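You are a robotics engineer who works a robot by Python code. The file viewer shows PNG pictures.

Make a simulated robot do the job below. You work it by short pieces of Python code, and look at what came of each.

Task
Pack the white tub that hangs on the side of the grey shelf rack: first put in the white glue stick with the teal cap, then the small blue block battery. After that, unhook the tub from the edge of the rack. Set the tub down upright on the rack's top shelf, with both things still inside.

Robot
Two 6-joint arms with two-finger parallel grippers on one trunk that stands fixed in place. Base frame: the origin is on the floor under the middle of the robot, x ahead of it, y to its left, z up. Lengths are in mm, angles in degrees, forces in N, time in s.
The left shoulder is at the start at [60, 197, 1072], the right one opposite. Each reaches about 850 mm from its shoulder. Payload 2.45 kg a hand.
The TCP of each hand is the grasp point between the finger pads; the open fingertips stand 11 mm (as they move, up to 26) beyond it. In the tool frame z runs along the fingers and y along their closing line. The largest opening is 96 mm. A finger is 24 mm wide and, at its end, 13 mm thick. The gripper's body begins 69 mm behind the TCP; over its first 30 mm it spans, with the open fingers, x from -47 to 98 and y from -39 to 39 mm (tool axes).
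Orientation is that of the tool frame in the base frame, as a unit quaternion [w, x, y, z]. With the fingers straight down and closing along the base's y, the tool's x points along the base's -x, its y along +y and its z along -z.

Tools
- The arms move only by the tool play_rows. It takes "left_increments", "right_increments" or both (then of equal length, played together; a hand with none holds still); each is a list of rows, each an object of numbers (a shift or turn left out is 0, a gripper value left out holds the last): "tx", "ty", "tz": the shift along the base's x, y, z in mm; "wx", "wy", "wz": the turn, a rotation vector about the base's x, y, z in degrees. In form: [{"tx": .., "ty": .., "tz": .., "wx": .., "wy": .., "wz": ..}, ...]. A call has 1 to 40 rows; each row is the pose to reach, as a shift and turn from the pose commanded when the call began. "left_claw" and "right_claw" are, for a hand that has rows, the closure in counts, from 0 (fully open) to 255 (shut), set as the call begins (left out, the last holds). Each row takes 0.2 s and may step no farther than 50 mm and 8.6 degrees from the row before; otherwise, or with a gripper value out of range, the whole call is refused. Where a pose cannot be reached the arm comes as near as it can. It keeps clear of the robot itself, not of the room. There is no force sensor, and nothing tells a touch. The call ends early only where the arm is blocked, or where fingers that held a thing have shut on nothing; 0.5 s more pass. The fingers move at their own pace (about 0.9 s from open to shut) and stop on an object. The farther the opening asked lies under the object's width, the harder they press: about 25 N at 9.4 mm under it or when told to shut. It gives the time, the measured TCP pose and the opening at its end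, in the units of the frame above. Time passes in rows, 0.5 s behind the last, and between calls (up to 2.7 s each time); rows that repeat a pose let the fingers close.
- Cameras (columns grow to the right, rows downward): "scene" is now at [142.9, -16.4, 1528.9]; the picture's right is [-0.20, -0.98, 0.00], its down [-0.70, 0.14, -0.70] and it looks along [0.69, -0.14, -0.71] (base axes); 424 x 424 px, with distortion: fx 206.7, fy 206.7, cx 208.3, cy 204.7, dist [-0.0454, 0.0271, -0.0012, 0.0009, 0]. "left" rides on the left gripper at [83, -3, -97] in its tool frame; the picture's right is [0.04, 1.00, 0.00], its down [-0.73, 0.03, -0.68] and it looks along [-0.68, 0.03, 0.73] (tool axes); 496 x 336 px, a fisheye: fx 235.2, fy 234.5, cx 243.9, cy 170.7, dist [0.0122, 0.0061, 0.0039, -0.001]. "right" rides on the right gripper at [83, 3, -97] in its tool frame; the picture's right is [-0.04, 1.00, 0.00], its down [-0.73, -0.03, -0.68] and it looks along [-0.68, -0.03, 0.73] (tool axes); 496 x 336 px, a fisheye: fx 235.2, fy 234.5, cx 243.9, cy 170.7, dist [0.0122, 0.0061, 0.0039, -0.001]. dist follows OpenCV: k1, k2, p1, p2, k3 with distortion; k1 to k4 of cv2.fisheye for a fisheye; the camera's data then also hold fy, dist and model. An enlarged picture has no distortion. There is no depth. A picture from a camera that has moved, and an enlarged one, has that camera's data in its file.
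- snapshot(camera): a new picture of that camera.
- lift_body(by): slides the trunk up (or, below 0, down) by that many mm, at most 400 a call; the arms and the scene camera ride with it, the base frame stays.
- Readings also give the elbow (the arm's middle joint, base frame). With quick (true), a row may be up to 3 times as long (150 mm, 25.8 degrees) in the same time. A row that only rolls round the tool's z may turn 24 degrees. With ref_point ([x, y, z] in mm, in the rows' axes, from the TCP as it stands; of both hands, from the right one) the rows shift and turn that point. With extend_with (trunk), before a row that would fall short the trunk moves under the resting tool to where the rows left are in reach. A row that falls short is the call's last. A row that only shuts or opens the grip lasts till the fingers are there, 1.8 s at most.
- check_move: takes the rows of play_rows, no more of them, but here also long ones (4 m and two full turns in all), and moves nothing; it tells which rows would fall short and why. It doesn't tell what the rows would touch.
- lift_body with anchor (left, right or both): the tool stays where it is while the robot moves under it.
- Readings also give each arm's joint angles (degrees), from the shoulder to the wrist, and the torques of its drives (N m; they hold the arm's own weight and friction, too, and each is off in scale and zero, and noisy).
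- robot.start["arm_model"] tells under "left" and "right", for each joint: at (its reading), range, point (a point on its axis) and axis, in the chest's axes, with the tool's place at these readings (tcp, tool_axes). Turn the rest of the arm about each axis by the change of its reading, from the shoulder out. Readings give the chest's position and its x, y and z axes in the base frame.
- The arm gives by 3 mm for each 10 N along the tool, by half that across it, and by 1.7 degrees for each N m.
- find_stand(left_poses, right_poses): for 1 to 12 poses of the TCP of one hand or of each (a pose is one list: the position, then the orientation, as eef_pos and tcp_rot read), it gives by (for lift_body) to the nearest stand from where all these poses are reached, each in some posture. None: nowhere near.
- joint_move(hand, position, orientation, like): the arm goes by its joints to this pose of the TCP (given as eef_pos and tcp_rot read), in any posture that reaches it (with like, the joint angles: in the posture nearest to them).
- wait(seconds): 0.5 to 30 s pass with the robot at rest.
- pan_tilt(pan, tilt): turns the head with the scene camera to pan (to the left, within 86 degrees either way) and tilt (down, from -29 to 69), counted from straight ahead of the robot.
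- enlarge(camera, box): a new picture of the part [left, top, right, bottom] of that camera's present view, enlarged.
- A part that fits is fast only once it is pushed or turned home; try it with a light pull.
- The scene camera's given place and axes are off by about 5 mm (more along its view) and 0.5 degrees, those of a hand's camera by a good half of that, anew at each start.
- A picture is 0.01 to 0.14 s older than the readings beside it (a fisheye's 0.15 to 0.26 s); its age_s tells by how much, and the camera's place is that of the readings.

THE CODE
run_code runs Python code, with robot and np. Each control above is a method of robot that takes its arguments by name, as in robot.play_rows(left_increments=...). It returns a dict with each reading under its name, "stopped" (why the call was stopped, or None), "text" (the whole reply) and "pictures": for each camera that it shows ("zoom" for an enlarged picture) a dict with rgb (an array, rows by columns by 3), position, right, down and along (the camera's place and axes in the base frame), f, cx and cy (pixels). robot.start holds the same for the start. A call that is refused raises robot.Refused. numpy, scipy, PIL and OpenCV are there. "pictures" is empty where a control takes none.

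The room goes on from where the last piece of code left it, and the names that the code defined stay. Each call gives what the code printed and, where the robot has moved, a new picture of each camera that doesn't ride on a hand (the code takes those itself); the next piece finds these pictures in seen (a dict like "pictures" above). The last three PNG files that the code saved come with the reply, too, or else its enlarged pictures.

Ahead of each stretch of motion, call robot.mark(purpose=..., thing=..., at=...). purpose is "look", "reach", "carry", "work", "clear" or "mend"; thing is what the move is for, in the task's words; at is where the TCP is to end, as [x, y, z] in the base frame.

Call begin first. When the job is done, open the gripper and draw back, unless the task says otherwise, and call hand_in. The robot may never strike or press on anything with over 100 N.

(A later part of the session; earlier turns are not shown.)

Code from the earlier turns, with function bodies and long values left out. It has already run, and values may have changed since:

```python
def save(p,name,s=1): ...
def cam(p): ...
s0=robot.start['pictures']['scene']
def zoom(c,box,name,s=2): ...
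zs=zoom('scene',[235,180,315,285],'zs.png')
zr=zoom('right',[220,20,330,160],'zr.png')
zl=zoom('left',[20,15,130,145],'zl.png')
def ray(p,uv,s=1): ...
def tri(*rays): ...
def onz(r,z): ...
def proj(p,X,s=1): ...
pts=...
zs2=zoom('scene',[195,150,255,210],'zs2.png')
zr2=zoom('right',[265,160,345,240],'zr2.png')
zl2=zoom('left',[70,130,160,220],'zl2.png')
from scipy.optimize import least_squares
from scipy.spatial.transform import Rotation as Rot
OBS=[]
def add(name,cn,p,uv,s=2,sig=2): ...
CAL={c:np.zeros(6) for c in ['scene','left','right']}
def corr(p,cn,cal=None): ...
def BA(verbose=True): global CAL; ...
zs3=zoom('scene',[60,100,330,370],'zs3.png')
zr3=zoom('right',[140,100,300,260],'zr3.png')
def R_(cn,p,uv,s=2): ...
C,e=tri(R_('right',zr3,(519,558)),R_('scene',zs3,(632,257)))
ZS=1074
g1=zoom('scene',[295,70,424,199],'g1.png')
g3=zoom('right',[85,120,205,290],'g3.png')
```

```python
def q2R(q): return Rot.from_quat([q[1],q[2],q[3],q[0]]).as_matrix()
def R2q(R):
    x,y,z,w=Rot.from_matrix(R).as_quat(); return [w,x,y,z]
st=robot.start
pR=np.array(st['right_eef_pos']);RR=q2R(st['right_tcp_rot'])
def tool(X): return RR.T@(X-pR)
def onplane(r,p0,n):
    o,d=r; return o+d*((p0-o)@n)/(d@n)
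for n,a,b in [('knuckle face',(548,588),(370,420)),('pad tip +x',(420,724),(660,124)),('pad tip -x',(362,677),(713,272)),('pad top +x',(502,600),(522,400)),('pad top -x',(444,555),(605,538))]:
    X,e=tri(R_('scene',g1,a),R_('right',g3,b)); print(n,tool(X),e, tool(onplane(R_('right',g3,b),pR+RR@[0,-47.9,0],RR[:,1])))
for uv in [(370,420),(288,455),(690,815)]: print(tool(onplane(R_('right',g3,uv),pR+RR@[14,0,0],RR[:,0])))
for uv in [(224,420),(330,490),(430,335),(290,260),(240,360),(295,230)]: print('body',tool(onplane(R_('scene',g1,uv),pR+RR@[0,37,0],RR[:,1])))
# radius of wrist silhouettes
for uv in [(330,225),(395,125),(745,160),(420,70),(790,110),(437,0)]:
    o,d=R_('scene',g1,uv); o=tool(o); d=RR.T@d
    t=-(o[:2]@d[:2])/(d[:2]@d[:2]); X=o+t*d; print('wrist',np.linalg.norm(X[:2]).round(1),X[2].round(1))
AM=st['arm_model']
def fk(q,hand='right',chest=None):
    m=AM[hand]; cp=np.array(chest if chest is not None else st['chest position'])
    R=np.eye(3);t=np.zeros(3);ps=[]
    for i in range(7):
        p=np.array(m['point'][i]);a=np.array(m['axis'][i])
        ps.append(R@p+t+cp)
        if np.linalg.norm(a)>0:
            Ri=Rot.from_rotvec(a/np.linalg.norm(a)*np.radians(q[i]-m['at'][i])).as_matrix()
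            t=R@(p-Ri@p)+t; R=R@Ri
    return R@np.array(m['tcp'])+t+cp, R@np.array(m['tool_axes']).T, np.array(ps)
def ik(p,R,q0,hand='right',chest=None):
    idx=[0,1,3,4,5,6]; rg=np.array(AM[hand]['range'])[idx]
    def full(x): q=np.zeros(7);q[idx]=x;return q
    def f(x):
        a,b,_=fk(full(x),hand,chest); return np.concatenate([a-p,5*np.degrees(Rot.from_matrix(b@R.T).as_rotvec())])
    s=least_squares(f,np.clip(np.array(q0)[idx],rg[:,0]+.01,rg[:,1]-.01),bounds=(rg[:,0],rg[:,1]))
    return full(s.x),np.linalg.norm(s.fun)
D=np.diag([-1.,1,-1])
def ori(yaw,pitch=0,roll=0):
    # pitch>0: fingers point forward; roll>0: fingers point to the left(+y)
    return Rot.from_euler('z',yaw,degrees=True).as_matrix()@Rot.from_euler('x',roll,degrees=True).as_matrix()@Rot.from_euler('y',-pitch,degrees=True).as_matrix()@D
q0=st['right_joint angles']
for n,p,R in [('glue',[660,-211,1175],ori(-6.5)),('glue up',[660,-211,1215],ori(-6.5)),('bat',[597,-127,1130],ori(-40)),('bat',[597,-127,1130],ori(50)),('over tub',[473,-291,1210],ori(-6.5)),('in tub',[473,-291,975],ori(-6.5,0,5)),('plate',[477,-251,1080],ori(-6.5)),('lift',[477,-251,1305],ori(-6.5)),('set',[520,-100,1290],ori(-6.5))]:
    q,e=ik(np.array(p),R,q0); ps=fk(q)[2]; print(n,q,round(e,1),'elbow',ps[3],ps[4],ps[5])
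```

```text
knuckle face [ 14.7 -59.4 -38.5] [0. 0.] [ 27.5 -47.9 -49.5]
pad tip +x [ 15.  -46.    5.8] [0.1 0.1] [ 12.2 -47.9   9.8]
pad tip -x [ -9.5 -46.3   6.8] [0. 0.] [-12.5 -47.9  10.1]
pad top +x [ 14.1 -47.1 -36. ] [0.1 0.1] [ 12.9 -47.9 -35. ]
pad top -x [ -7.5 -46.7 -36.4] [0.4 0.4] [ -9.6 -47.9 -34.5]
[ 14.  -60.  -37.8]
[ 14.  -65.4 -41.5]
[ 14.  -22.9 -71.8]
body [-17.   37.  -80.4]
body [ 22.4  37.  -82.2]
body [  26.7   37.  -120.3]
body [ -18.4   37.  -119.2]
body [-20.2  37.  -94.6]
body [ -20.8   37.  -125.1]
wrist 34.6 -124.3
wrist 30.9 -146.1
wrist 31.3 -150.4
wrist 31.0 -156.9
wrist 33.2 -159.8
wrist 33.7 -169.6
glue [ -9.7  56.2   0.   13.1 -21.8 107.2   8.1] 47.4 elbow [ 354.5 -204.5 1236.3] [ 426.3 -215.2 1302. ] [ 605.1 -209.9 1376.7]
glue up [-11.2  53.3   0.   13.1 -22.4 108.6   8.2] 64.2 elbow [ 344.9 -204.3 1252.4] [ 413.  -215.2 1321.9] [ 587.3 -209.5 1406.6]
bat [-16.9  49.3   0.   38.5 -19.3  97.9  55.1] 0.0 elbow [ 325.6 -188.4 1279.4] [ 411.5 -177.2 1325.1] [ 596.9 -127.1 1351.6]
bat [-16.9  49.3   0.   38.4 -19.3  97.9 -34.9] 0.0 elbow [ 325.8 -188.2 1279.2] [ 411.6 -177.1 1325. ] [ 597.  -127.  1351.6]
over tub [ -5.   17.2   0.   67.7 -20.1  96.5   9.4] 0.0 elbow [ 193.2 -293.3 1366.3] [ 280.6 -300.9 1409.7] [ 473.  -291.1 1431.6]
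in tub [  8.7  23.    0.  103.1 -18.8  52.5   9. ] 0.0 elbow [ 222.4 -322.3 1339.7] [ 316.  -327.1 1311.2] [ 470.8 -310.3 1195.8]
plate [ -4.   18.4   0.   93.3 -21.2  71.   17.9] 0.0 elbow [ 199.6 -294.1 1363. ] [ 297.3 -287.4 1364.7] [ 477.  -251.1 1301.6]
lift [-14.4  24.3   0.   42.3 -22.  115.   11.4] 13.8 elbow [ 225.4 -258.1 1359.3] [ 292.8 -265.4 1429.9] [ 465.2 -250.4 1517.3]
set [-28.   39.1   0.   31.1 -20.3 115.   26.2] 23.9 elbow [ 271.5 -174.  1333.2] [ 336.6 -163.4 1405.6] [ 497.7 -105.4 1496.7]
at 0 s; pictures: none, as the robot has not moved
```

```python
psL=fk(st['left_joint angles'],'left')[2]; psR=fk(q0)[2]
def linedist(r,a,b):
    o,d=r; e=(b-a)/np.linalg.norm(b-a); n=np.cross(d,e); n/=np.linalg.norm(n)
    t=np.linalg.lstsq(np.stack([d,-e],1),a-o,rcond=None)[0]
    return round(abs((a-o)@n),1), round(t[1],1)
for uv in [(0,192),(30,152),(68,102),(86,62)]: print('L forearm',linedist(R_('scene',s0,uv,1),psL[4],psL[5]))
for uv in [(352,400),(385,360),(423,322)]: print('R upper',linedist(R_('scene',s0,uv,1),psR[1],psR[3]))
for uv in [(122,80),(108,45),(110,25)]: print('L wrist',linedist(R_('scene',s0,uv,1),psL[5],psL[6]))
for dz in [0,40]:
  ch=np.array(st['chest position'])+[0,0,dz]
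  for n,p,R in [('glue15',[658,-211,1176],ori(-6.5,15)),('glue20',[658,-211,1176],ori(-6.5,20)),('glue20up',[650,-211,1205],ori(-6.5,20)),('glue25',[658,-211,1176],ori(-6.5,25)),('bat',[597,-127,1130],ori(-131)),('batup',[597,-127,1170],ori(-131)),('over tub',[490,-300,1210],ori(-96.5)),('in tub',[490,-300,995],ori(-96.5)),('in tub2',[450,-288,995],ori(-96.5)),('endwall',[399,-281,1015],ori(-96.5)),('outwall',[469,-328,1015],ori(-6.5)),('lift',[469,-328,1245],ori(-6.5)),('set',[500,-190,1245],ori(-6.5)),('farwall',[547,-298,1015],ori(-96.5))]:
    q,e=ik(np.array(p),R,q0,chest=ch); ps=fk(q,chest=ch)[2]; print(dz,n,q,round(e,1),'elbow',ps[3],ps[4],ps[5])
a1=zoom('scene',[0,0,200,200],'a1.png')
a2=zoom('scene',[300,0,424,124],'a2.png')
a3=zoom('scene',[330,0,424,424],'a3.png')
```

```text
L forearm (np.float64(32.8), np.float64(15.9))
L forearm (np.float64(33.0), np.float64(56.6))
L forearm (np.float64(33.7), np.float64(118.3))
L forearm (np.float64(26.4), np.float64(168.3))
R upper (np.float64(27.6), np.float64(73.3))
R upper (np.float64(36.7), np.float64(161.9))
R upper (np.float64(41.3), np.float64(233.9))
L wrist (np.float64(31.6), np.float64(55.0))
L wrist (np.float64(26.5), np.float64(20.5))
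L wrist (np.float64(34.0), np.float64(4.2))
0 glue15 [-10.8  55.2   0.   13.1 -23.9  98.9   8.2] 2.4 elbow [ 350.8 -201.6 1242.8] [ 421.2 -211.7 1310. ] [ 598.3 -204.5 1388.8]
0 glue20 [-11.2  43.1   0.   39.  -24.9  81.9  14.1] 0.0 elbow [ 310.4 -227.4 1295.7] [ 394.3 -228.2 1346.3] [ 582.7 -202.5 1384.2]
0 glue20up [-12.4  44.6   0.   30.4 -25.   88.9  12.2] 0.0 elbow [ 314.8 -219.  1291.7] [ 391.8 -222.9 1352.1] [ 574.7 -202.5 1413.2]
0 glue25 [-11.5  37.1   0.   51.7 -27.2  71.2  17.8] 0.0 elbow [ 286.3 -239.3 1318.3] [ 375.  -235.2 1359.7] [ 564.9 -200.5 1376.8]
0 bat [-16.9  49.2   0.   38.6 -19.3  97.8 146.2] 0.0 elbow [ 325.5 -188.4 1279.6] [ 411.4 -177.2 1325.2] [ 596.8 -127.  1351.6]
0 batup [-18.2  57.8   0.   13.1 -20.9 113.7 141.5] 3.5 elbow [ 347.9 -160.  1243.5] [ 418.8 -159.7 1311. ] [ 592.9 -127.5 1390.1]
0 over tub [ -3.7  20.8   0.   61.7 -20.2  98.3  97.4] 0.0 elbow [ 212.4 -292.  1357.3] [ 298.  -302.9 1403.5] [ 489.9 -300.1 1431.6]
0 in tub [  6.1  24.3   0.   97.3 -23.6  58.4 102.9] 0.0 elbow [ 230.  -314.8 1338.4] [ 325.8 -318.3 1318.3] [ 489.9 -300.1 1216.6]
0 in tub2 [  5.1  18.4   0.  107.7 -24.8  54.6 106. ] 0.0 elbow [ 199.6 -314.9 1355.3] [ 293.9 -314.1 1328.8] [ 449.9 -288.1 1216.6]
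0 endwall [  3.6   9.2   0.  117.4 -24.8  54.7 107.6] 0.0 elbow [ 149.2 -314.8 1374.9] [ 243.5 -311.4 1348.6] [ 398.9 -281.1 1236.6]
0 outwall [  9.1  19.6   0.   98.8 -22.9  60.4   8.6] 0.0 elbow [ 204.5 -323.9 1349. ] [ 300.5 -334.2 1332.4] [ 469.  -328.1 1236.6]
0 lift [ -1.9  19.2   0.   55.3 -20.8 105.3   2.8] 0.0 elbow [ 204.  -298.2 1359.5] [ 282.3 -315.8 1415.6] [ 469.  -328.1 1466.6]
0 set [-18.   28.1   0.   50.9 -19.9 106.5  19.7] 0.0 elbow [ 240.3 -238.8 1353.6] [ 319.  -232.6 1411.6] [ 500.  -190.1 1466.6]
0 farwall [  4.4  32.5   0.   79.5 -21.7  67.9 100.3] 0.0 elbow [ 270.  -303.5 1313.5] [ 367.7 -310.  1309.7] [ 546.9 -298.1 1236.6]
40 glue15 [ -9.4  46.2   0.   39.5 -23.5  82.8  13.8] 0.0 elbow [ 323.2 -228.1 1320.6] [ 410.3 -229.1 1365.3] [ 601.  -204.6 1390.1]
40 glue20 [ -9.7  40.2   0.   52.  -25.6  72.1  17.2] 0.0 elbow [ 300.5 -239.4 1344.5] [ 391.7 -235.6 1380. ] [ 582.7 -202.5 1384.2]
40 glue20up [-10.9  39.5   0.   47.8 -25.3  77.   16.2] 0.0 elbow [ 296.6 -236.2 1349. ] [ 384.5 -233.8 1392.1] [ 574.7 -202.5 1413.2]
40 glue25 [-10.   35.8   0.   61.5 -28.4  62.9  20.7] 0.0 elbow [ 281.9 -247.6 1360.7] [ 375.5 -240.1 1388.6] [ 564.9 -200.5 1376.8]
40 bat [-15.5  47.    0.   50.4 -19.3  88.3 148.1] 0.0 elbow [ 320.  -199.8 1326.6] [ 411.6 -183.9 1357.4] [ 596.8 -127.  1351.6]
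40 batup [-16.9  49.2   0.   38.6 -19.3  97.8 146.2] 0.0 elbow [ 325.5 -188.4 1319.6] [ 411.4 -177.2 1365.2] [ 596.8 -127.  1391.6]
40 over tub [ -1.8  19.2   0.   71.7 -20.   89.8  98.6] 0.0 elbow [ 204.3 -298.2 1399.4] [ 296.1 -307.  1432.4] [ 489.9 -300.1 1431.6]
40 in tub [  7.9  27.6   0.  100.3 -25.5  52.1 104.4] 0.0 elbow [ 245.3 -318.5 1366.4] [ 338.2 -320.9 1335.6] [ 489.9 -300.1 1216.6]
40 in tub2 [  7.1  22.1   0.  110.7 -27.2  48.  107.9] 0.0 elbow [ 218.2 -318.4 1383.9] [ 308.6 -316.6 1346.3] [ 449.9 -288.1 1216.6]
40 endwall [  5.9  13.1   0.  120.9 -27.6  47.3 109.7] 0.0 elbow [ 170.2 -317.9 1406.7] [ 260.1 -313.6 1368. ] [ 398.9 -281.1 1236.6]
40 outwall [ 11.   22.6   0.  102.2 -24.6  53.9  10. ] 0.0 elbow [ 219.2 -328.4 1378.7] [ 312.7 -337.5 1351. ] [ 469.  -328.1 1236.6]
40 lift [  0.1  16.5   0.   67.2 -20.2  96.    4.3] 0.0 elbow [ 189.5 -304.9 1403.9] [ 276.3 -320.5 1446.5] [ 469.  -328.1 1466.6]
40 set [-16.4  25.    0.   63.7 -19.3  96.8  21.5] 0.0 elbow [ 227.3 -251.  1399.5] [ 314.  -239.8 1443.6] [ 500.  -190.1 1466.6]
40 farwall [  6.   34.9   0.   83.2 -22.8  61.7 101.4] 0.0 elbow [ 280.  -307.  1342.9] [ 376.7 -312.5 1328.5] [ 546.9 -298.1 1236.6]
a1.png 2.07 times; it has an f, cx and cy of its own (424, 424, 3)
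a2.png 3.37 times; it has an f, cx and cy of its own (424, 424, 3)
a3.png 0.99 times; it has an f, cx and cy of its own (424, 424, 3)
at 0 s; pictures: a1.png, a2.png, a3.png
```

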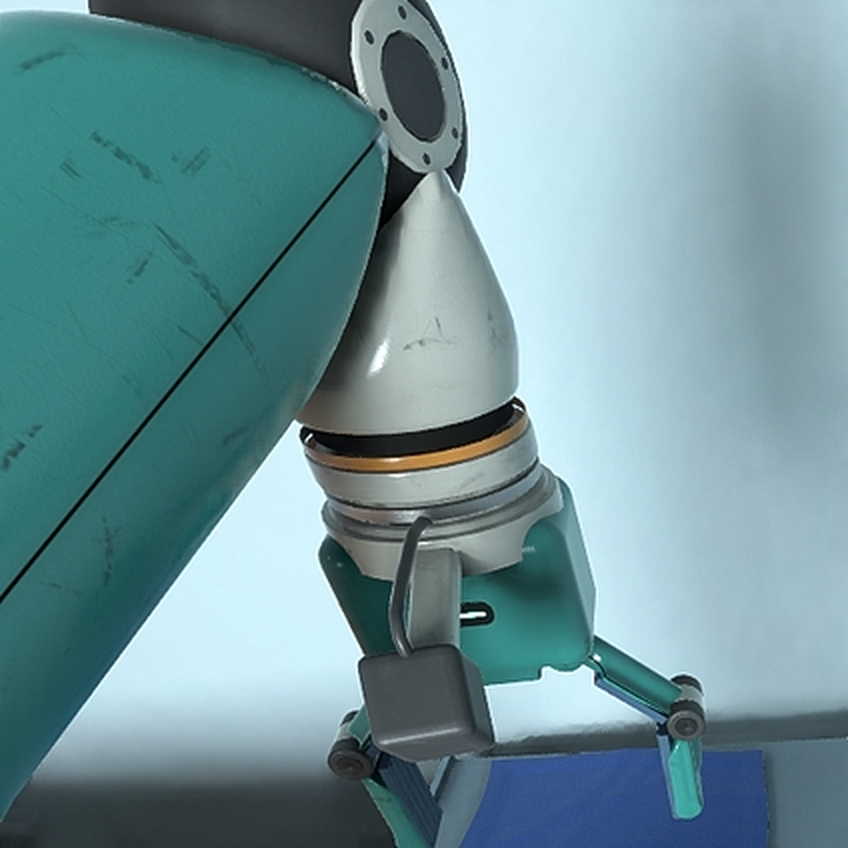

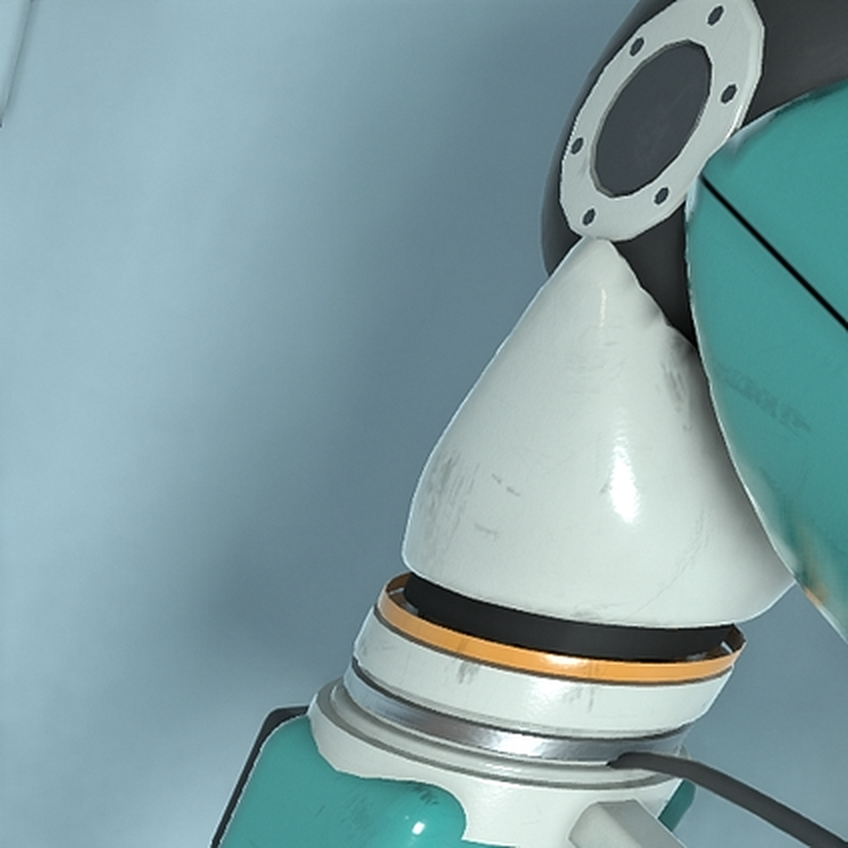

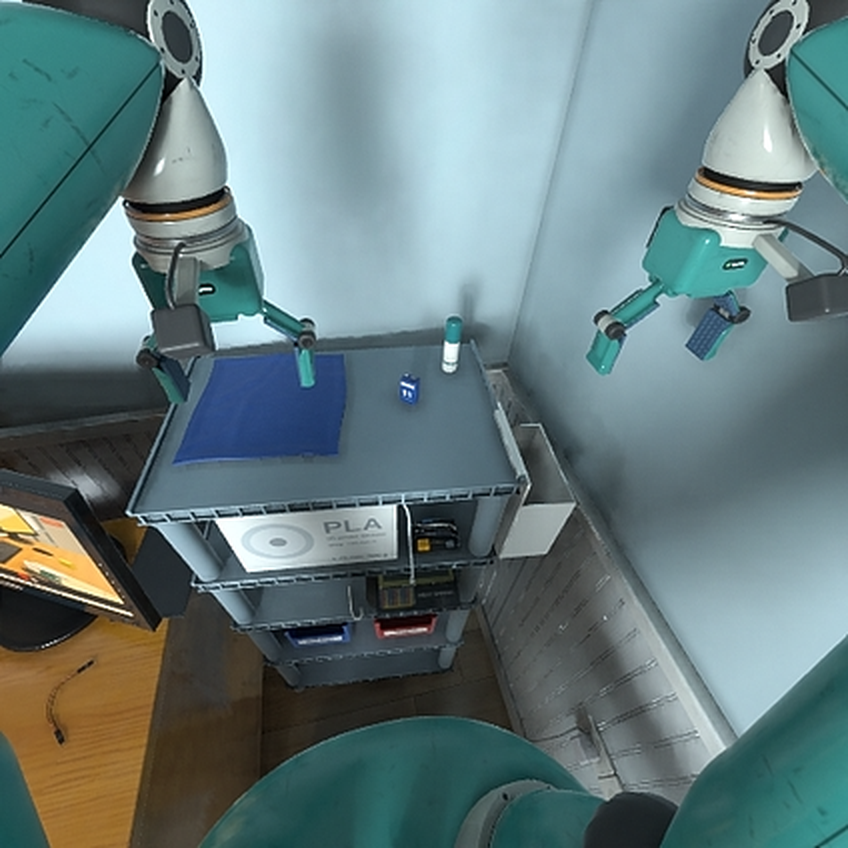

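```python
from scipy.spatial.transform import Slerp
from scipy.ndimage import gaussian_filter1d
CMD={'p':np.array(st['right_eef_pos'],float),'R':q2R(st['right_tcp_rot'])}
def plan(wps,v=40,w=7.5,blend=15,start=None):
    p0,R0=(CMD['p'],CMD['R']) if start is None else start
    Ps=[p0]+[np.array(a,float) for a,_ in wps]; Rs=[R0]+[b for _,b in wps]
    rv=[Rot.from_matrix(b@R0.T).as_rotvec(degrees=True) for b in Rs]
    X=np.hstack([Ps,rv])
    seg=[max(np.linalg.norm(X[i+1,:3]-X[i,:3]),np.linalg.norm(X[i+1,3:]-X[i,3:])*v/w,1e-3) for i in range(len(X)-1)]
    s=np.concatenate([[0],np.cumsum(seg)]); n=max(int(s[-1]),5); ss=np.linspace(0,s[-1],n)
    Y=np.stack([np.interp(ss,s,X[:,k]) for k in range(6)],1)
    if len(wps)>1 and blend>0:
        m=n-1; Z=np.vstack([2*Y[0]-Y[m:0:-1],Y,2*Y[-1]-Y[-2::-1]]); Y=gaussian_filter1d(Z,blend,axis=0)[m:m+n]
    N=max(int(np.ceil(s[-1]/v))+2,3)
    sp=np.minimum(np.minimum(np.arange(1,N+1),np.arange(N,0,-1)),3)/3.; c=np.cumsum(sp)/sp.sum()*s[-1]
    return np.stack([np.interp(c,ss,Y[:,k]) for k in range(6)],1)
def rows_of(Y): return [dict(zip(['tx','ty','tz','wx','wy','wz'],map(float,np.concatenate([y[:3]-CMD['p'],y[3:]])))) for y in Y]
def report(r):
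    print('t',r['clock'],'stopped',r['stopped'],'pos',r['right_eef_pos'],'cmd',CMD['p'],'roterr',Rot.from_matrix(q2R(r['right_tcp_rot'])@CMD['R'].T).as_rotvec(degrees=True),'open',r['right_gripper_width'])
    print('  q',r['right_joint angles'],'tau',r['right_joint torques'],'elbow',r['right_elbow'],'chest',r['chest position'])
def go(wps,claw=None,**k):
    Y=plan(wps,**k); a={'right_increments':rows_of(Y)}
    if claw is not None: a['right_claw']=int(claw)
    r=robot.play_rows(**a)
    if r['stopped'] is None: CMD['p']=np.array(wps[-1][0],float); CMD['R']=wps[-1][1]
    else: print(r['text'])
    report(r); return r
def grip(c):
    r=robot.play_rows(right_increments=[{'tx':0}],right_claw=int(c)); report(r); return r
ch=np.array(st['chest position'])+[0,0,40]
for pt in [10,12,14]:
    for p in [[657,-211,1177],[615,-206,1195],[645,-211,1200]]: print(pt,p,ik(np.array(p),ori(-6.5,pt),q0,chest=ch))
pre=[612,-206,1195]
robot.mark(purpose='reach',thing='white glue stick with the teal cap',at=[657,-211,1177])
r=robot.lift_body(by=40); CMD['p']=CMD['p']+[0,0,40]; report(r)
print(robot.check_move(right_increments=rows_of(plan([(pre,ori(-6.5,13)),([657,-211,1177],ori(-6.5,13))])))['text'])
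```

```text
10 [657, -211, 1177] (array([ -9.1,  58.5,   0. ,  13.1, -22.7, 100.3,   8.1]), np.float64(1.5019860796176088))
10 [615, -206, 1195] (array([-11. ,  40.1,   0. ,  46.7, -22.5,  87.1,  15.6]), np.float64(2.289907335790965e-13))
10 [645, -211, 1200] (array([-10.1,  56.3,   0. ,  13.1, -23. , 102.7,   8.1]), np.float64(1.7181731589271718))
12 [657, -211, 1177] (array([ -9.2,  51.3,   0. ,  28.5, -22.7,  91. ,  11.3]), np.float64(5.0139778729949356e-12))
12 [615, -206, 1195] (array([-11.1,  37.9,   0. ,  51.1, -23.2,  83.2,  16.7]), np.float64(4.103014973204461e-11))
12 [645, -211, 1200] (array([-10.2,  49.3,   0. ,  28. , -22.9,  93.7,  11.3]), np.float64(7.817808159392127e-13))
14 [657, -211, 1177] (array([ -9.4,  47.4,   0. ,  36.6, -23.2,  85.2,  13.1]), np.float64(1.2740976049237914e-13))
14 [615, -206, 1195] (array([-11.3,  36. ,   0. ,  55.1, -23.9,  79.6,  17.8]), np.float64(2.695986063052887e-13))
14 [645, -211, 1200] (array([-10.4,  45.3,   0. ,  36.2, -23.3,  87.9,  13.1]), np.float64(4.742229803135134e-13))
t 1.1 stopped None pos [398.0, -316.1, 1331.0] cmd [ 396.9 -315.1 1330.9] roterr [0.  0.1 0. ] open 95.8
  q [-6.9, 7.9, 0.0, 62.5, -21.3, 110.8, -0.5] tau [-2.86, -7.27, -0.23, -5.34, -0.07, 0.09, 0.02] elbow [138.4, -297.7, 1423.0] chest [0.3, -0.4, 1110.9]
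every row is in reach
at 1 s; pictures: scene
```

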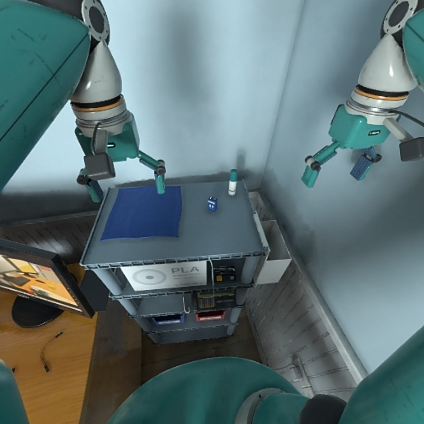

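```python
CMD['p']=np.array([397.4,-315.6,1331.0])
r=go([(pre,ori(-6.5,13))],claw=100)
r1=robot.snapshot(camera='right')['pictures']['right']; save(r1,'r1.png',2)
b1=zoom('right',[190,110,310,270],'b1.png')
b2=zoom('right',[270,30,390,150],'b2.png')
```

```text
t 4.0 stopped None pos [610.7, -207.2, 1194.4] cmd [ 612. -206. 1195.] roterr [-0.1  0.   0.1] open 57.9
  q [-11.2, 35.8, 0.0, 54.9, -23.6, 80.7, 17.3] tau [-5.3, -14.47, -0.26, -6.01, -0.15, -0.24, -0.01] elbow [280.5, -241.2, 1360.2] chest [0.3, -0.4, 1111.0]
b1.png 2.87 times; it has an f, cx and cy of its own (496, 496, 3)
b2.png 2.97 times; it has an f, cx and cy of its own (496, 496, 3)
at 4 s; pictures: scene, r1.png, b1.png, b2.png
```

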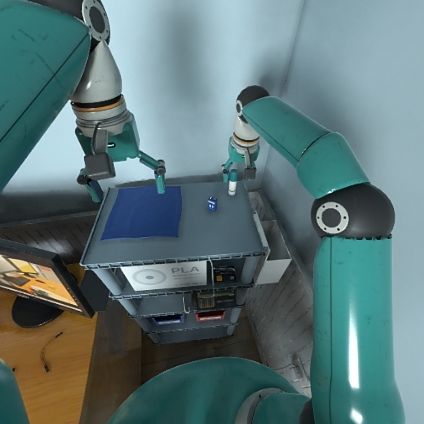

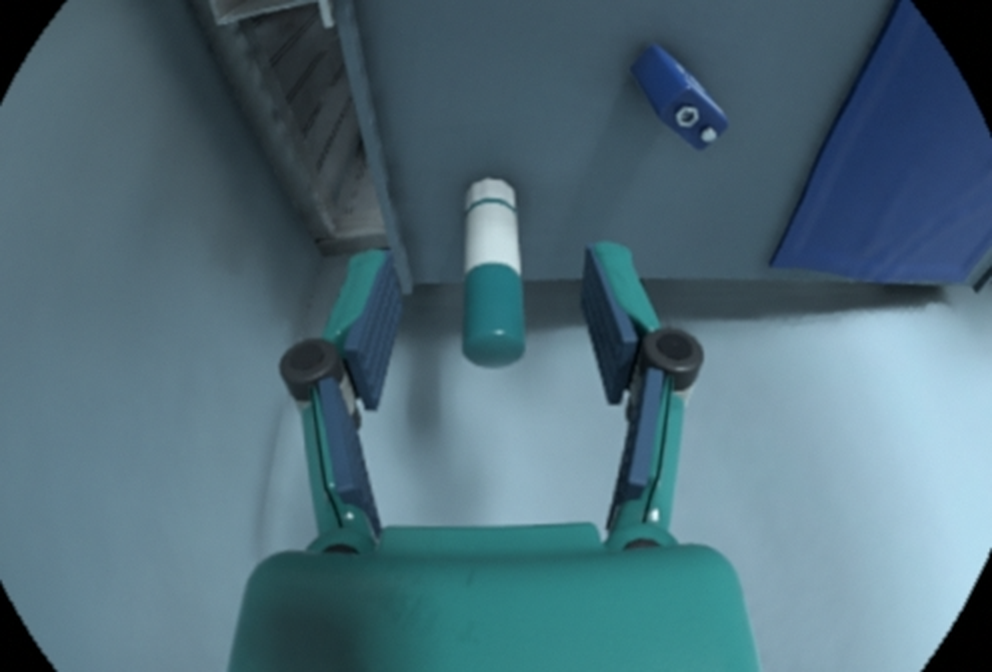

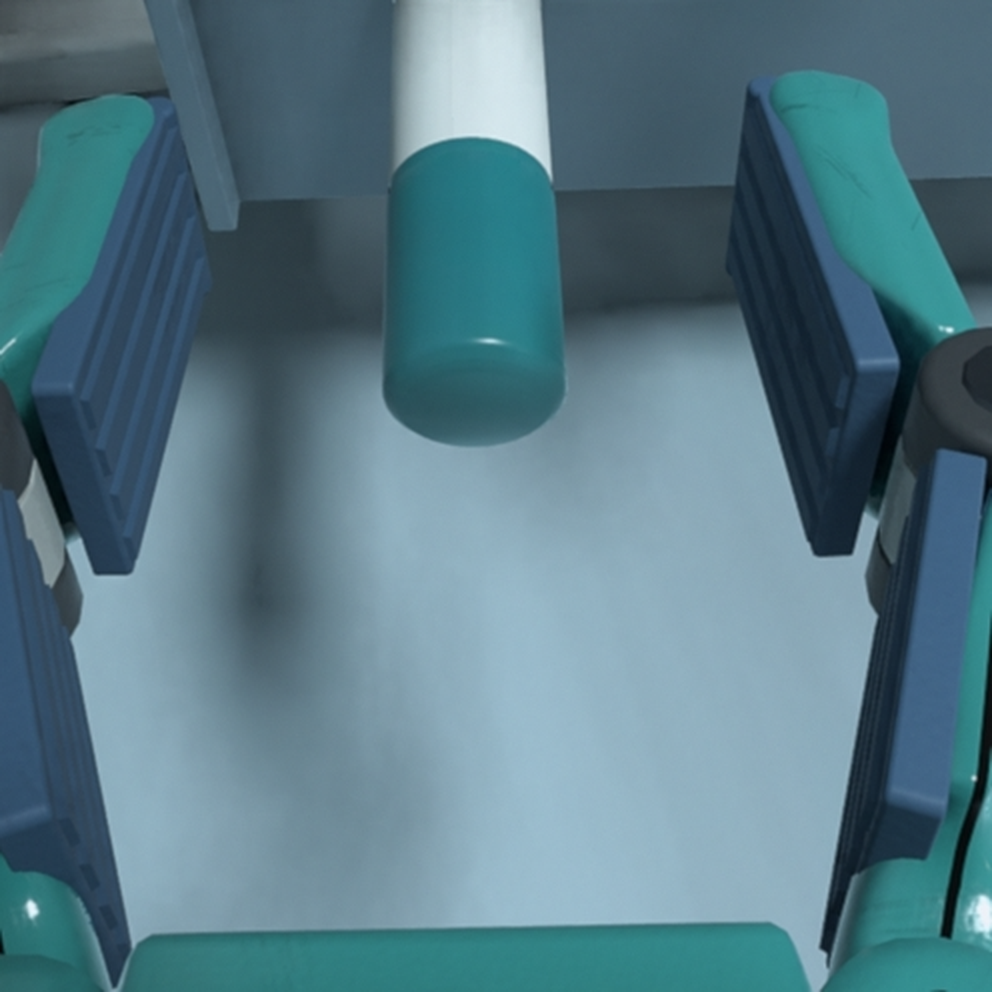

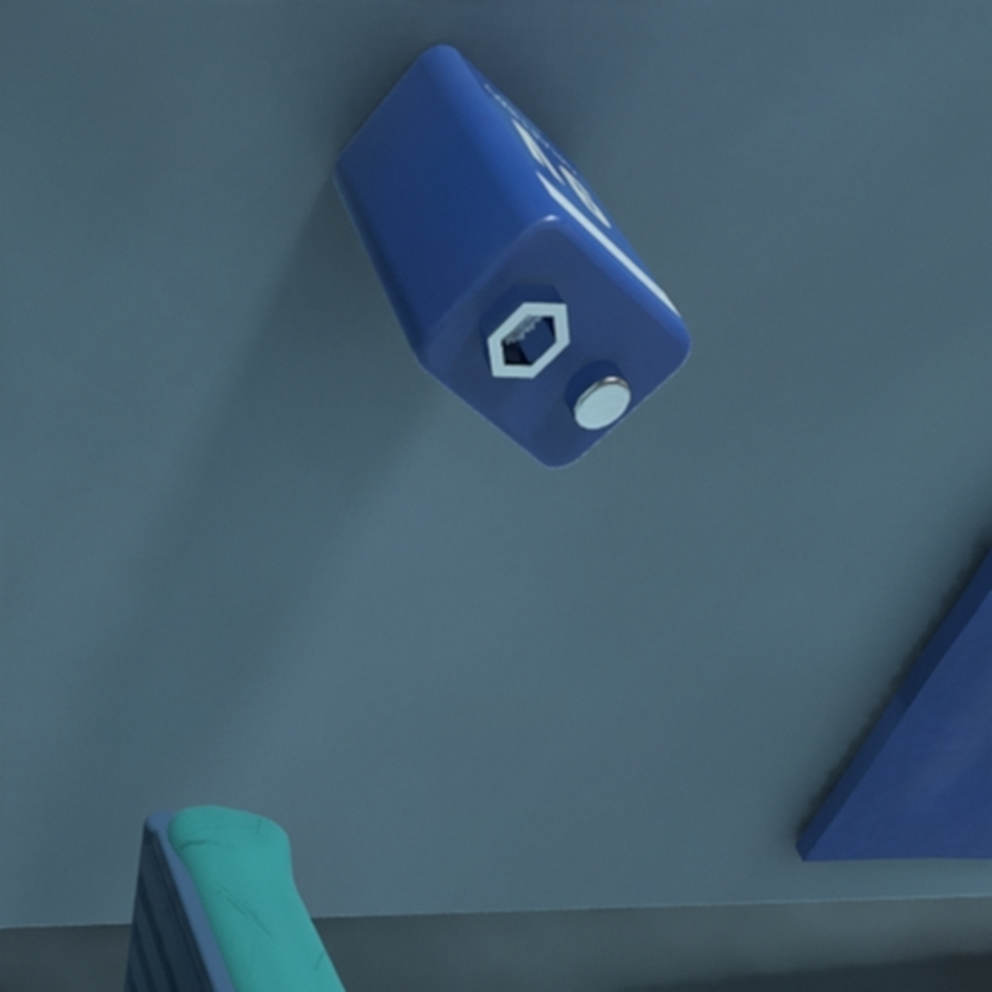

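```python
add('glue_top','right',b1,(475,392),2,8); add('lip_far','right',b1,(222,230),2,5)
add('bat_hex','right',b2,(528,340),2,6); add('bat_hex','scene',zs2,(280,553),2,3)
add('bat_pin','right',b2,(602,406),2,6); add('bat_pin','scene',zs2,(227,535),2,3)
P=BA()
b3=zoom('right',[100,0,190,50],'b3.png')
b4=zoom('right',[210,70,280,140],'b4.png')
b5=zoom('scene',[195,140,275,220],'b5.png')
```

```text
scene [0.75, 2.68, -1.57, -0.09, 0.4, 0.16]
left [-0.63, 1.28, 4.37, -0.08, 0.19, -0.25]
right [0.77, -0.48, -2.15, 0.26, 0.07, -0.01]
bat_hex [ 591.8 -131.3 1123.5] [2.8 1.9 3.1] [0.2, 0.2]
bat_pin [ 600.4 -121.6 1123. ] [2.9 1.9 3. ] [0.1, 0.1]
bot_back_near [ 401.6 -237.1  874.6] [2.9 2.7 5.3] [0.4, 0.3, 0.5]
bot_out_near [ 393.1 -319.1  870.7] [2.9 3.1 5.5] [0.4, 0.1, 0.5]
glue_base [ 658.6 -210.7 1076.4] [4.1 2.6 4.1] [0.1, 0.2, 0.3]
glue_top [ 659.9 -210.7 1169.6] [3.5 2.3 3.1] [0.3, 0.1, 0.4, 0.7]
hook_far [ 536.3 -245.  1086.5] [2.8 2.3 3.4] [0.7, 0.2, 0.7]
hook_near [ 418.2 -232.5 1086. ] [2.5 2.2 3.2] [0.5, 0.2, 0.4]
lip_far [ 718.4 -271.2 1082.7] [3.8 2.8 3.7] [0.1, 0.1, 0.3]
plate_top_far [ 552.1 -259.8 1084.7] [2.9 2.4 3.4] [0.1, 0.2, 0.7]
plate_top_near [ 401.6 -242.9 1085.5] [2.5 2.2 3.2] [0.2, 0.2, 0.5]
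rim_back_near [ 402.  -243.8 1029.8] [2.6 2.3 3.8] [0.7, 0.5]
rim_out_far [ 543.  -337.3 1028.3] [3.  2.9 4. ] [0.2, 0.1, 0.2]
rim_out_near [ 393.5 -320.7 1028.8] [2.6 2.6 3.7] [0.4, 0.2, 0.3]
shelf_corner [ 411.6 -232.6 1073.2] [2.5 2.2 3.3] [1.8, 0.5, 1.0]
b3.png 3.43 times; it has an f, cx and cy of its own (496, 496, 3)
b4.png 6.42 times; it has an f, cx and cy of its own (496, 496, 3)
b5.png 5.27 times; it has an f, cx and cy of its own (424, 424, 3)
at 4 s; pictures: b3.png, b4.png, b5.png
```

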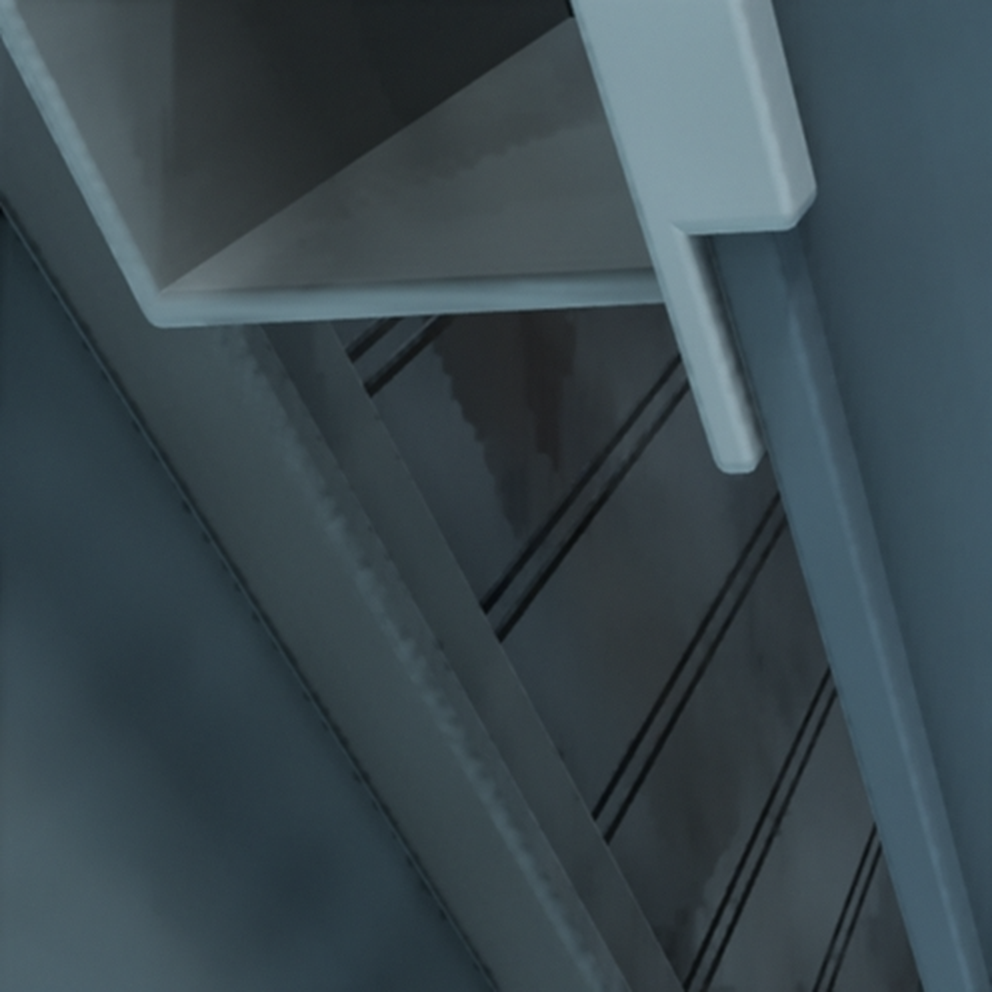

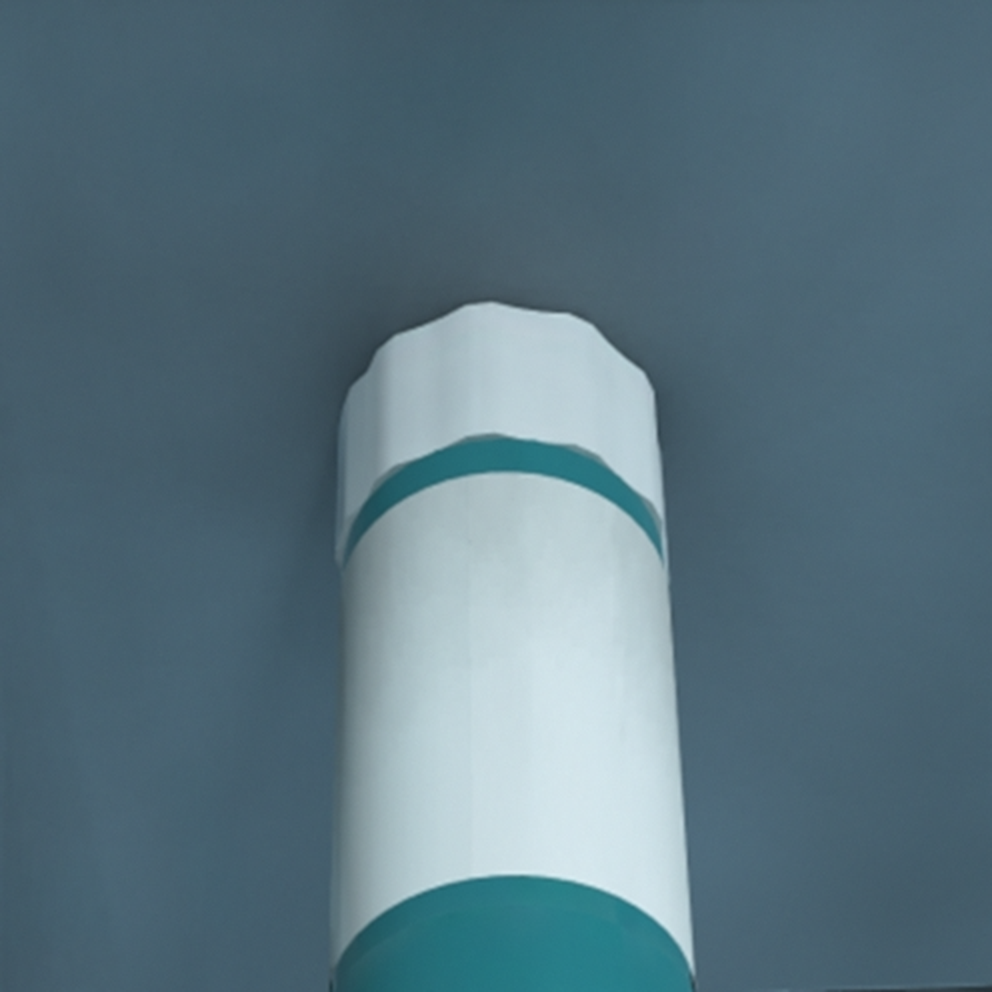

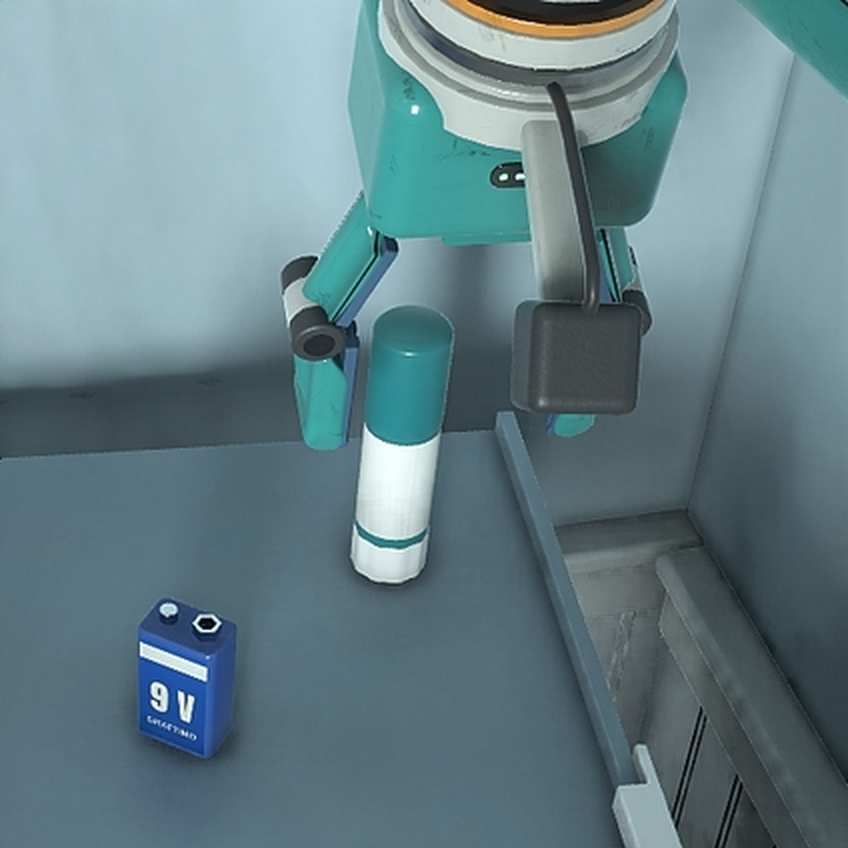

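```python
add('rim_out_far','right',b3,(152,328),2,6); add('plate_top_far','right',b3,(718,474),2,6); add('hook_far','right',b3,(795,229),2,6)
add('glue_base','right',b4,(499,425),2,16)
P=BA()
G=(P['glue_top']*0.6+P['glue_base']*0.4); G[2]=P['glue_top'][2]-10
Rg=ori(-6.5,13); pg=G-14*Rg[:,2]; print(pg)
r=go([(pg,Rg)],v=25)
r=grip(255)
r2=robot.snapshot(camera='right')['pictures']['right']; save(r2,'r2.png',2)
c1=zoom('scene',[195,135,275,215],'c1.png')
c2=zoom('left',[70,130,160,220],'c2.png')
```

```text
scene [0.41, 2.56, -1.81, -0.1, 0.46, 0.17]
left [-0.56, 1.36, 4.5, -0.06, 0.16, -0.25]
right [0.52, -0.44, -2.4, 0.27, -0.02, 0.01]
bat_hex [ 591.7 -131.7 1123.4] [2.7 1.8 2.7] [0.2, 0.2]
bat_pin [ 600.3 -122.  1123. ] [2.7 1.8 2.7] [0.1, 0.1]
bot_back_near [ 401.6 -237.7  873.7] [2.9 2.3 4.1] [0.4, 0.3, 0.5]
bot_out_near [ 393.  -319.9  869.8] [2.9 2.4 4.2] [0.4, 0.1, 0.5]
glue_base [ 658.3 -211.2 1075.9] [3.4 2.  3.6] [0.3, 0.4, 0.5, 0.7]
glue_top [ 660.5 -211.4 1169.1] [3.  1.9 2.7] [0.3, 0.1, 0.4, 0.7]
hook_far [ 537.3 -245.8 1085.4] [2.5 1.9 2.7] [0.6, 0.3, 1.2, 0.4]
hook_near [ 418.3 -233.  1085.6] [2.4 1.9 2.7] [0.5, 0.2, 0.4]
lip_far [ 719.1 -272.2 1082. ] [3.3 2.  3.3] [0.1, 0.0, 0.2]
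plate_top_far [ 552.2 -260.6 1084.4] [2.5 1.9 2.8] [0.2, 0.4, 0.8, 0.2]
plate_top_near [ 401.6 -243.4 1085.1] [2.4 1.9 2.7] [0.2, 0.3, 0.5]
rim_back_near [ 402.  -244.3 1029.3] [2.6 2.  3.1] [0.7, 0.5]
rim_out_far [ 543.2 -338.3 1027.7] [2.5 2.  2.9] [0.3, 0.1, 0.1, 0.2]
rim_out_near [ 393.4 -321.4 1028.3] [2.5 2.  3. ] [0.4, 0.1, 0.2]
shelf_corner [ 411.6 -233.2 1072.7] [2.5 1.9 2.7] [1.8, 0.5, 1.0]
[ 656.5 -211.  1172.8]
t 5.4 stopped None pos [652.2, -211.3, 1172.4] cmd [ 656.5 -211.  1172.8] roterr [-0.1  0.1  0.1] open 57.9
  q [-9.1, 47.0, 0.0, 37.7, -23.0, 85.4, 13.0] tau [-6.31, -17.09, -0.22, -5.49, -0.23, -0.41, 0.09] elbow [324.5, -225.0, 1316.5] chest [0.2, -0.4, 1111.0]
t 6.5 stopped None pos [652.7, -210.9, 1172.8] cmd [ 656.5 -211.  1172.8] roterr [-0.1  0.1  0.1] open 24.2
  q [-9.2, 47.3, 0.0, 37.1, -23.0, 85.8, 13.0] tau [-6.17, -16.65, -0.05, -5.58, -0.13, -0.28, 0.1] elbow [324.5, -224.6, 1316.3] chest [0.2, -0.4, 1111.0]
c1.png 5.27 times; it has an f, cx and cy of its own (424, 424, 3)
c2.png 3.87 times; it has an f, cx and cy of its own (496, 496, 3)
at 6 s; pictures: scene, r2.png, c1.png, c2.png
```

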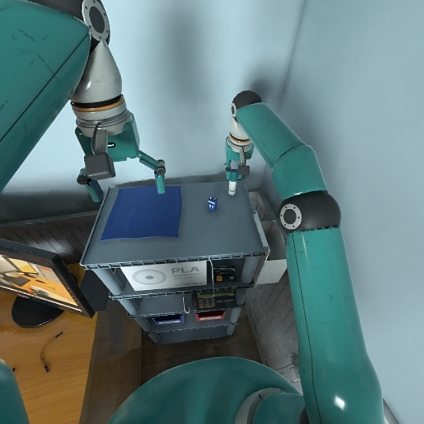

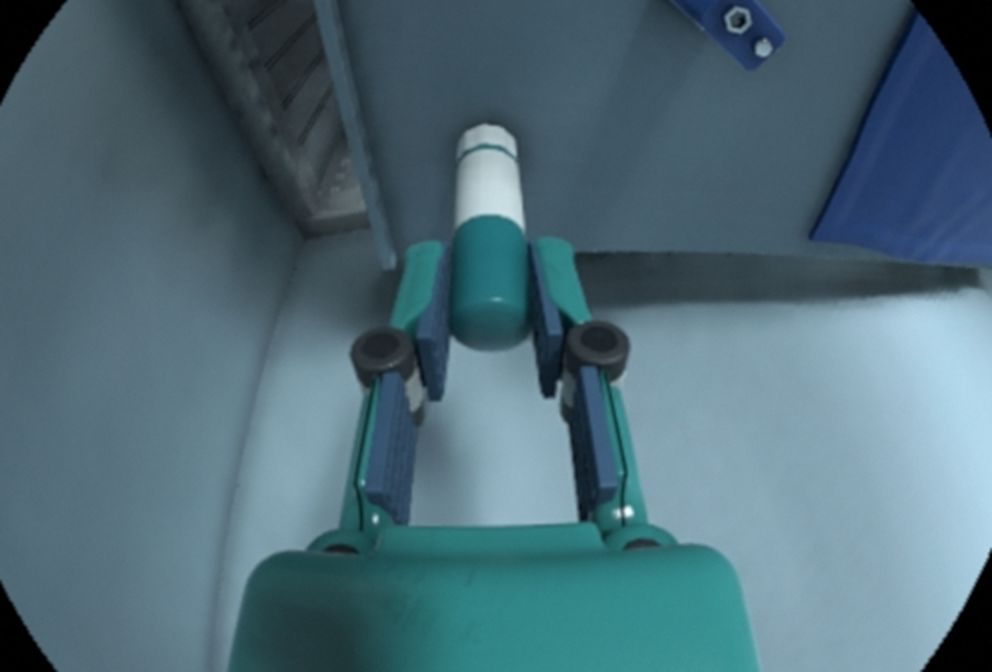

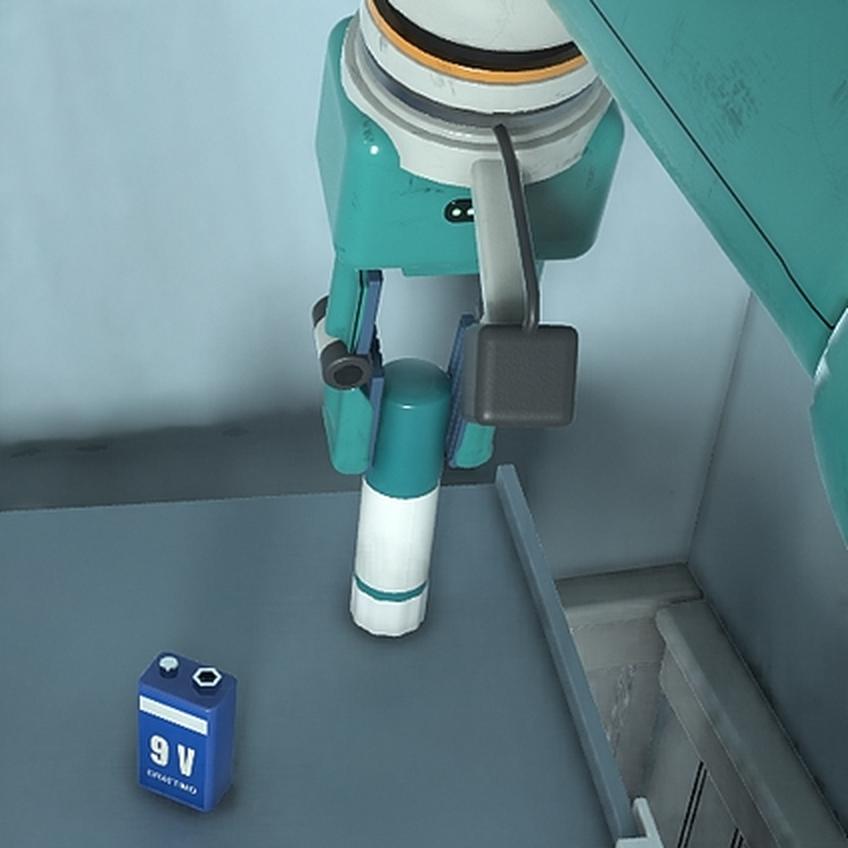

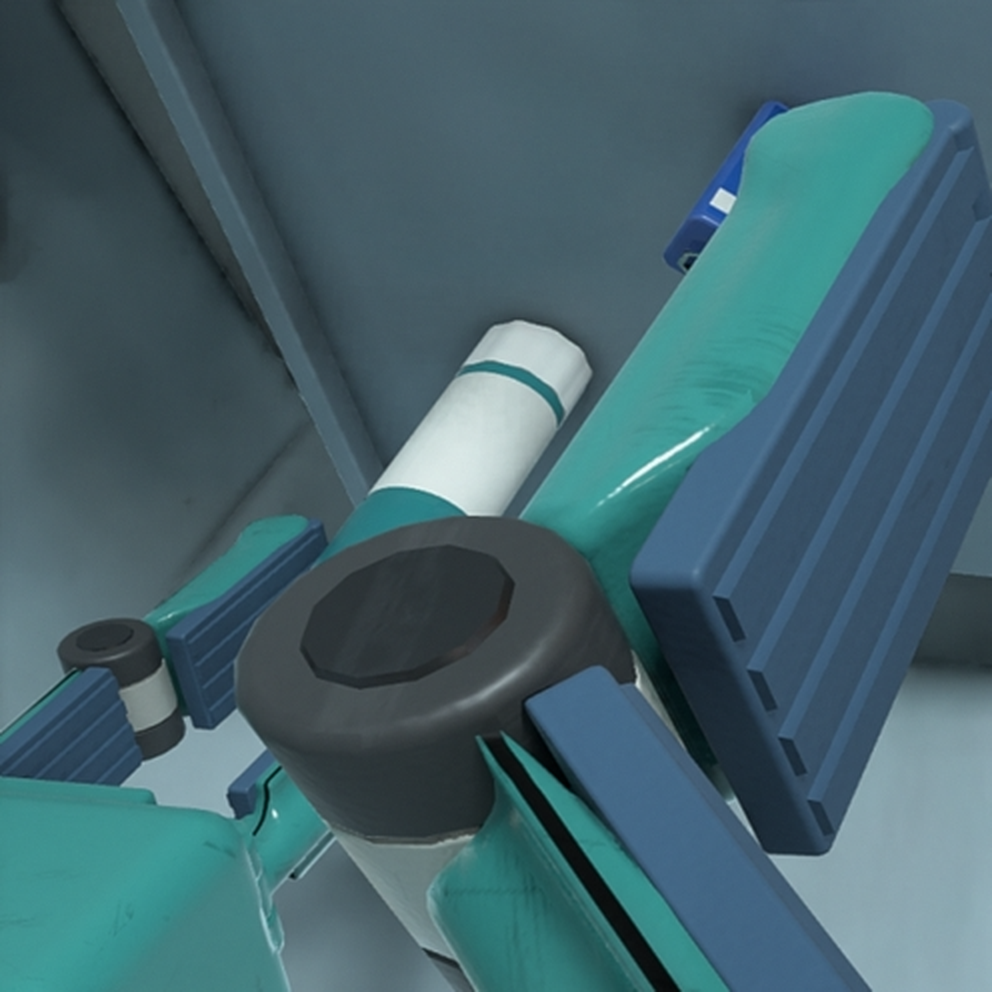

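```python
def toolr(r,X): return q2R(r['right_tcp_rot']).T@(X-np.array(r['right_eef_pos']))
Rm=q2R(r['right_tcp_rot']);pm=np.array(r['right_eef_pos'])
for uv in [(480,424),(575,427),(478,326),(578,326)]: print('camblock',toolr(r,onplane(R_('scene',c1,uv),pm+98*Rm[:,0],Rm[:,0])))
add('bat_hex','right',r2,(738,19),2,1.5); add('bat_pin','right',r2,(763,47),2,1.5)
O=P['plate_top_near'].copy();O[2]=0
U=P['plate_top_far']-P['plate_top_near']+P['rim_out_far']-P['rim_out_near'];U[2]=0;U/=np.linalg.norm(U);M=np.array([U[1],-U[0],0]);Z=np.array([0,0,1.])
def tub(u,m,z): return O+u*U+m*M+z*Z
def untub(X): X=np.array(X)-O; return np.array([X@U,X@M,X[2]])
YW=np.degrees(np.arctan2(U[1],U[0])); print(YW,{k:untub(v) for k,v in P.items()})
RT=ori(YW-90)
wps=[([645,-211,1202],ori(-10,13)),(tub(105,44,1208),RT),(tub(105,44,1175),RT)]
Y=plan(wps,blend=10,w=8); print(Y)
c=robot.check_move(right_increments=rows_of(Y)); print(c['text'])
if 'every row' in c['text']:
    robot.mark(purpose='carry',thing='white glue stick with the teal cap',at=tub(105,44,1002).tolist())
    r=go(wps,blend=10,w=8)
    r3=robot.snapshot(camera='right')['pictures']['right']; save(r3,'r3.png',2)
    d1=zoom('right',[120,20,340,200],'d1.png')
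    d2=zoom('scene',[220,160,330,290],'d2.png')
```

```text
camblock [  98.    14.4 -100.4]
camblock [ 98.   -9.5 -97.3]
camblock [  98.    20.4 -135.2]
camblock [  98.    -3.1 -133.4]
-6.468706505077516 {'bat_hex': array([ 176.3, -132.4, 1123.4]), 'bat_pin': array([ 183.7, -143. , 1123. ]), 'bot_back_near': array([ -0.7,  -5.6, 873.7]), 'bot_out_near': array([  0. ,  77. , 869.8]), 'glue_base': array([ 251.4,  -60.9, 1075.9]), 'glue_top': array([ 253.7,  -61. , 1169.1]), 'hook_far': array([ 135.1,  -12.9, 1085.4]), 'hook_near': array([  15.4,  -12.2, 1085.6]), 'lip_far': array([ 318.7,   -7.2, 1082. ]), 'plate_top_far': array([ 151.5,    0.1, 1084.4]), 'plate_top_near': array([   0. ,    0. , 1085.1]), 'rim_back_near': array([   0.5,    0.9, 1029.3]), 'rim_out_far': array([ 151.4,   78.3, 1027.7]), 'rim_out_near': array([   0.7,   78.4, 1028.3]), 'shelf_corner': array([   8.8,  -11.3, 1072.7])}
[[ 651.8 -211.  1184.6    0.     0.    -1.4]
 [ 642.7 -212.7 1200.8    0.2    0.2   -5. ]
 [ 629.9 -220.2 1202.6    1.2    0.9  -12.5]
 [ 617.2 -228.  1203.2    2.2    1.7  -20.1]
 [ 604.5 -235.7 1203.7    3.2    2.5  -27.7]
 [ 591.8 -243.5 1204.2    4.2    3.3  -35.3]
 [ 579.1 -251.2 1204.7    5.2    4.1  -42.9]
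 [ 566.4 -259.  1205.3    6.2    4.9  -50.5]
 [ 553.7 -266.8 1205.8    7.2    5.7  -58.1]
 [ 541.  -274.5 1206.3    8.2    6.5  -65.7]
 [ 528.2 -282.3 1206.9    9.2    7.3  -73.3]
 [ 515.5 -290.1 1207.4   10.2    8.1  -80.9]
 [ 503.4 -297.5 1206.1   11.1    8.8  -88.1]
 [ 501.  -298.9 1187.8   11.3    9.   -89.5]
 [ 501.  -298.9 1175.    11.3    9.   -89.5]]
every row is in reach
t 9.9 stopped None pos [499.2, -298.1, 1177.8] cmd [ 501.  -298.9 1175. ] roterr [0.2 0.1 0.1] open 24.2
  q [-0.4, 20.9, 0.0, 75.2, -20.0, 84.7, 98.8] tau [-3.98, -12.8, -0.4, -5.99, -0.04, -0.09, -0.05] elbow [213.0, -298.9, 1397.1] chest [0.1, -0.5, 1111.0]
d1.png 1.78 times; it has an f, cx and cy of its own (496, 496, 3)
d2.png 3.21 times; it has an f, cx and cy of its own (424, 424, 3)
at 10 s; pictures: scene, r3.png, d1.png, d2.png
```

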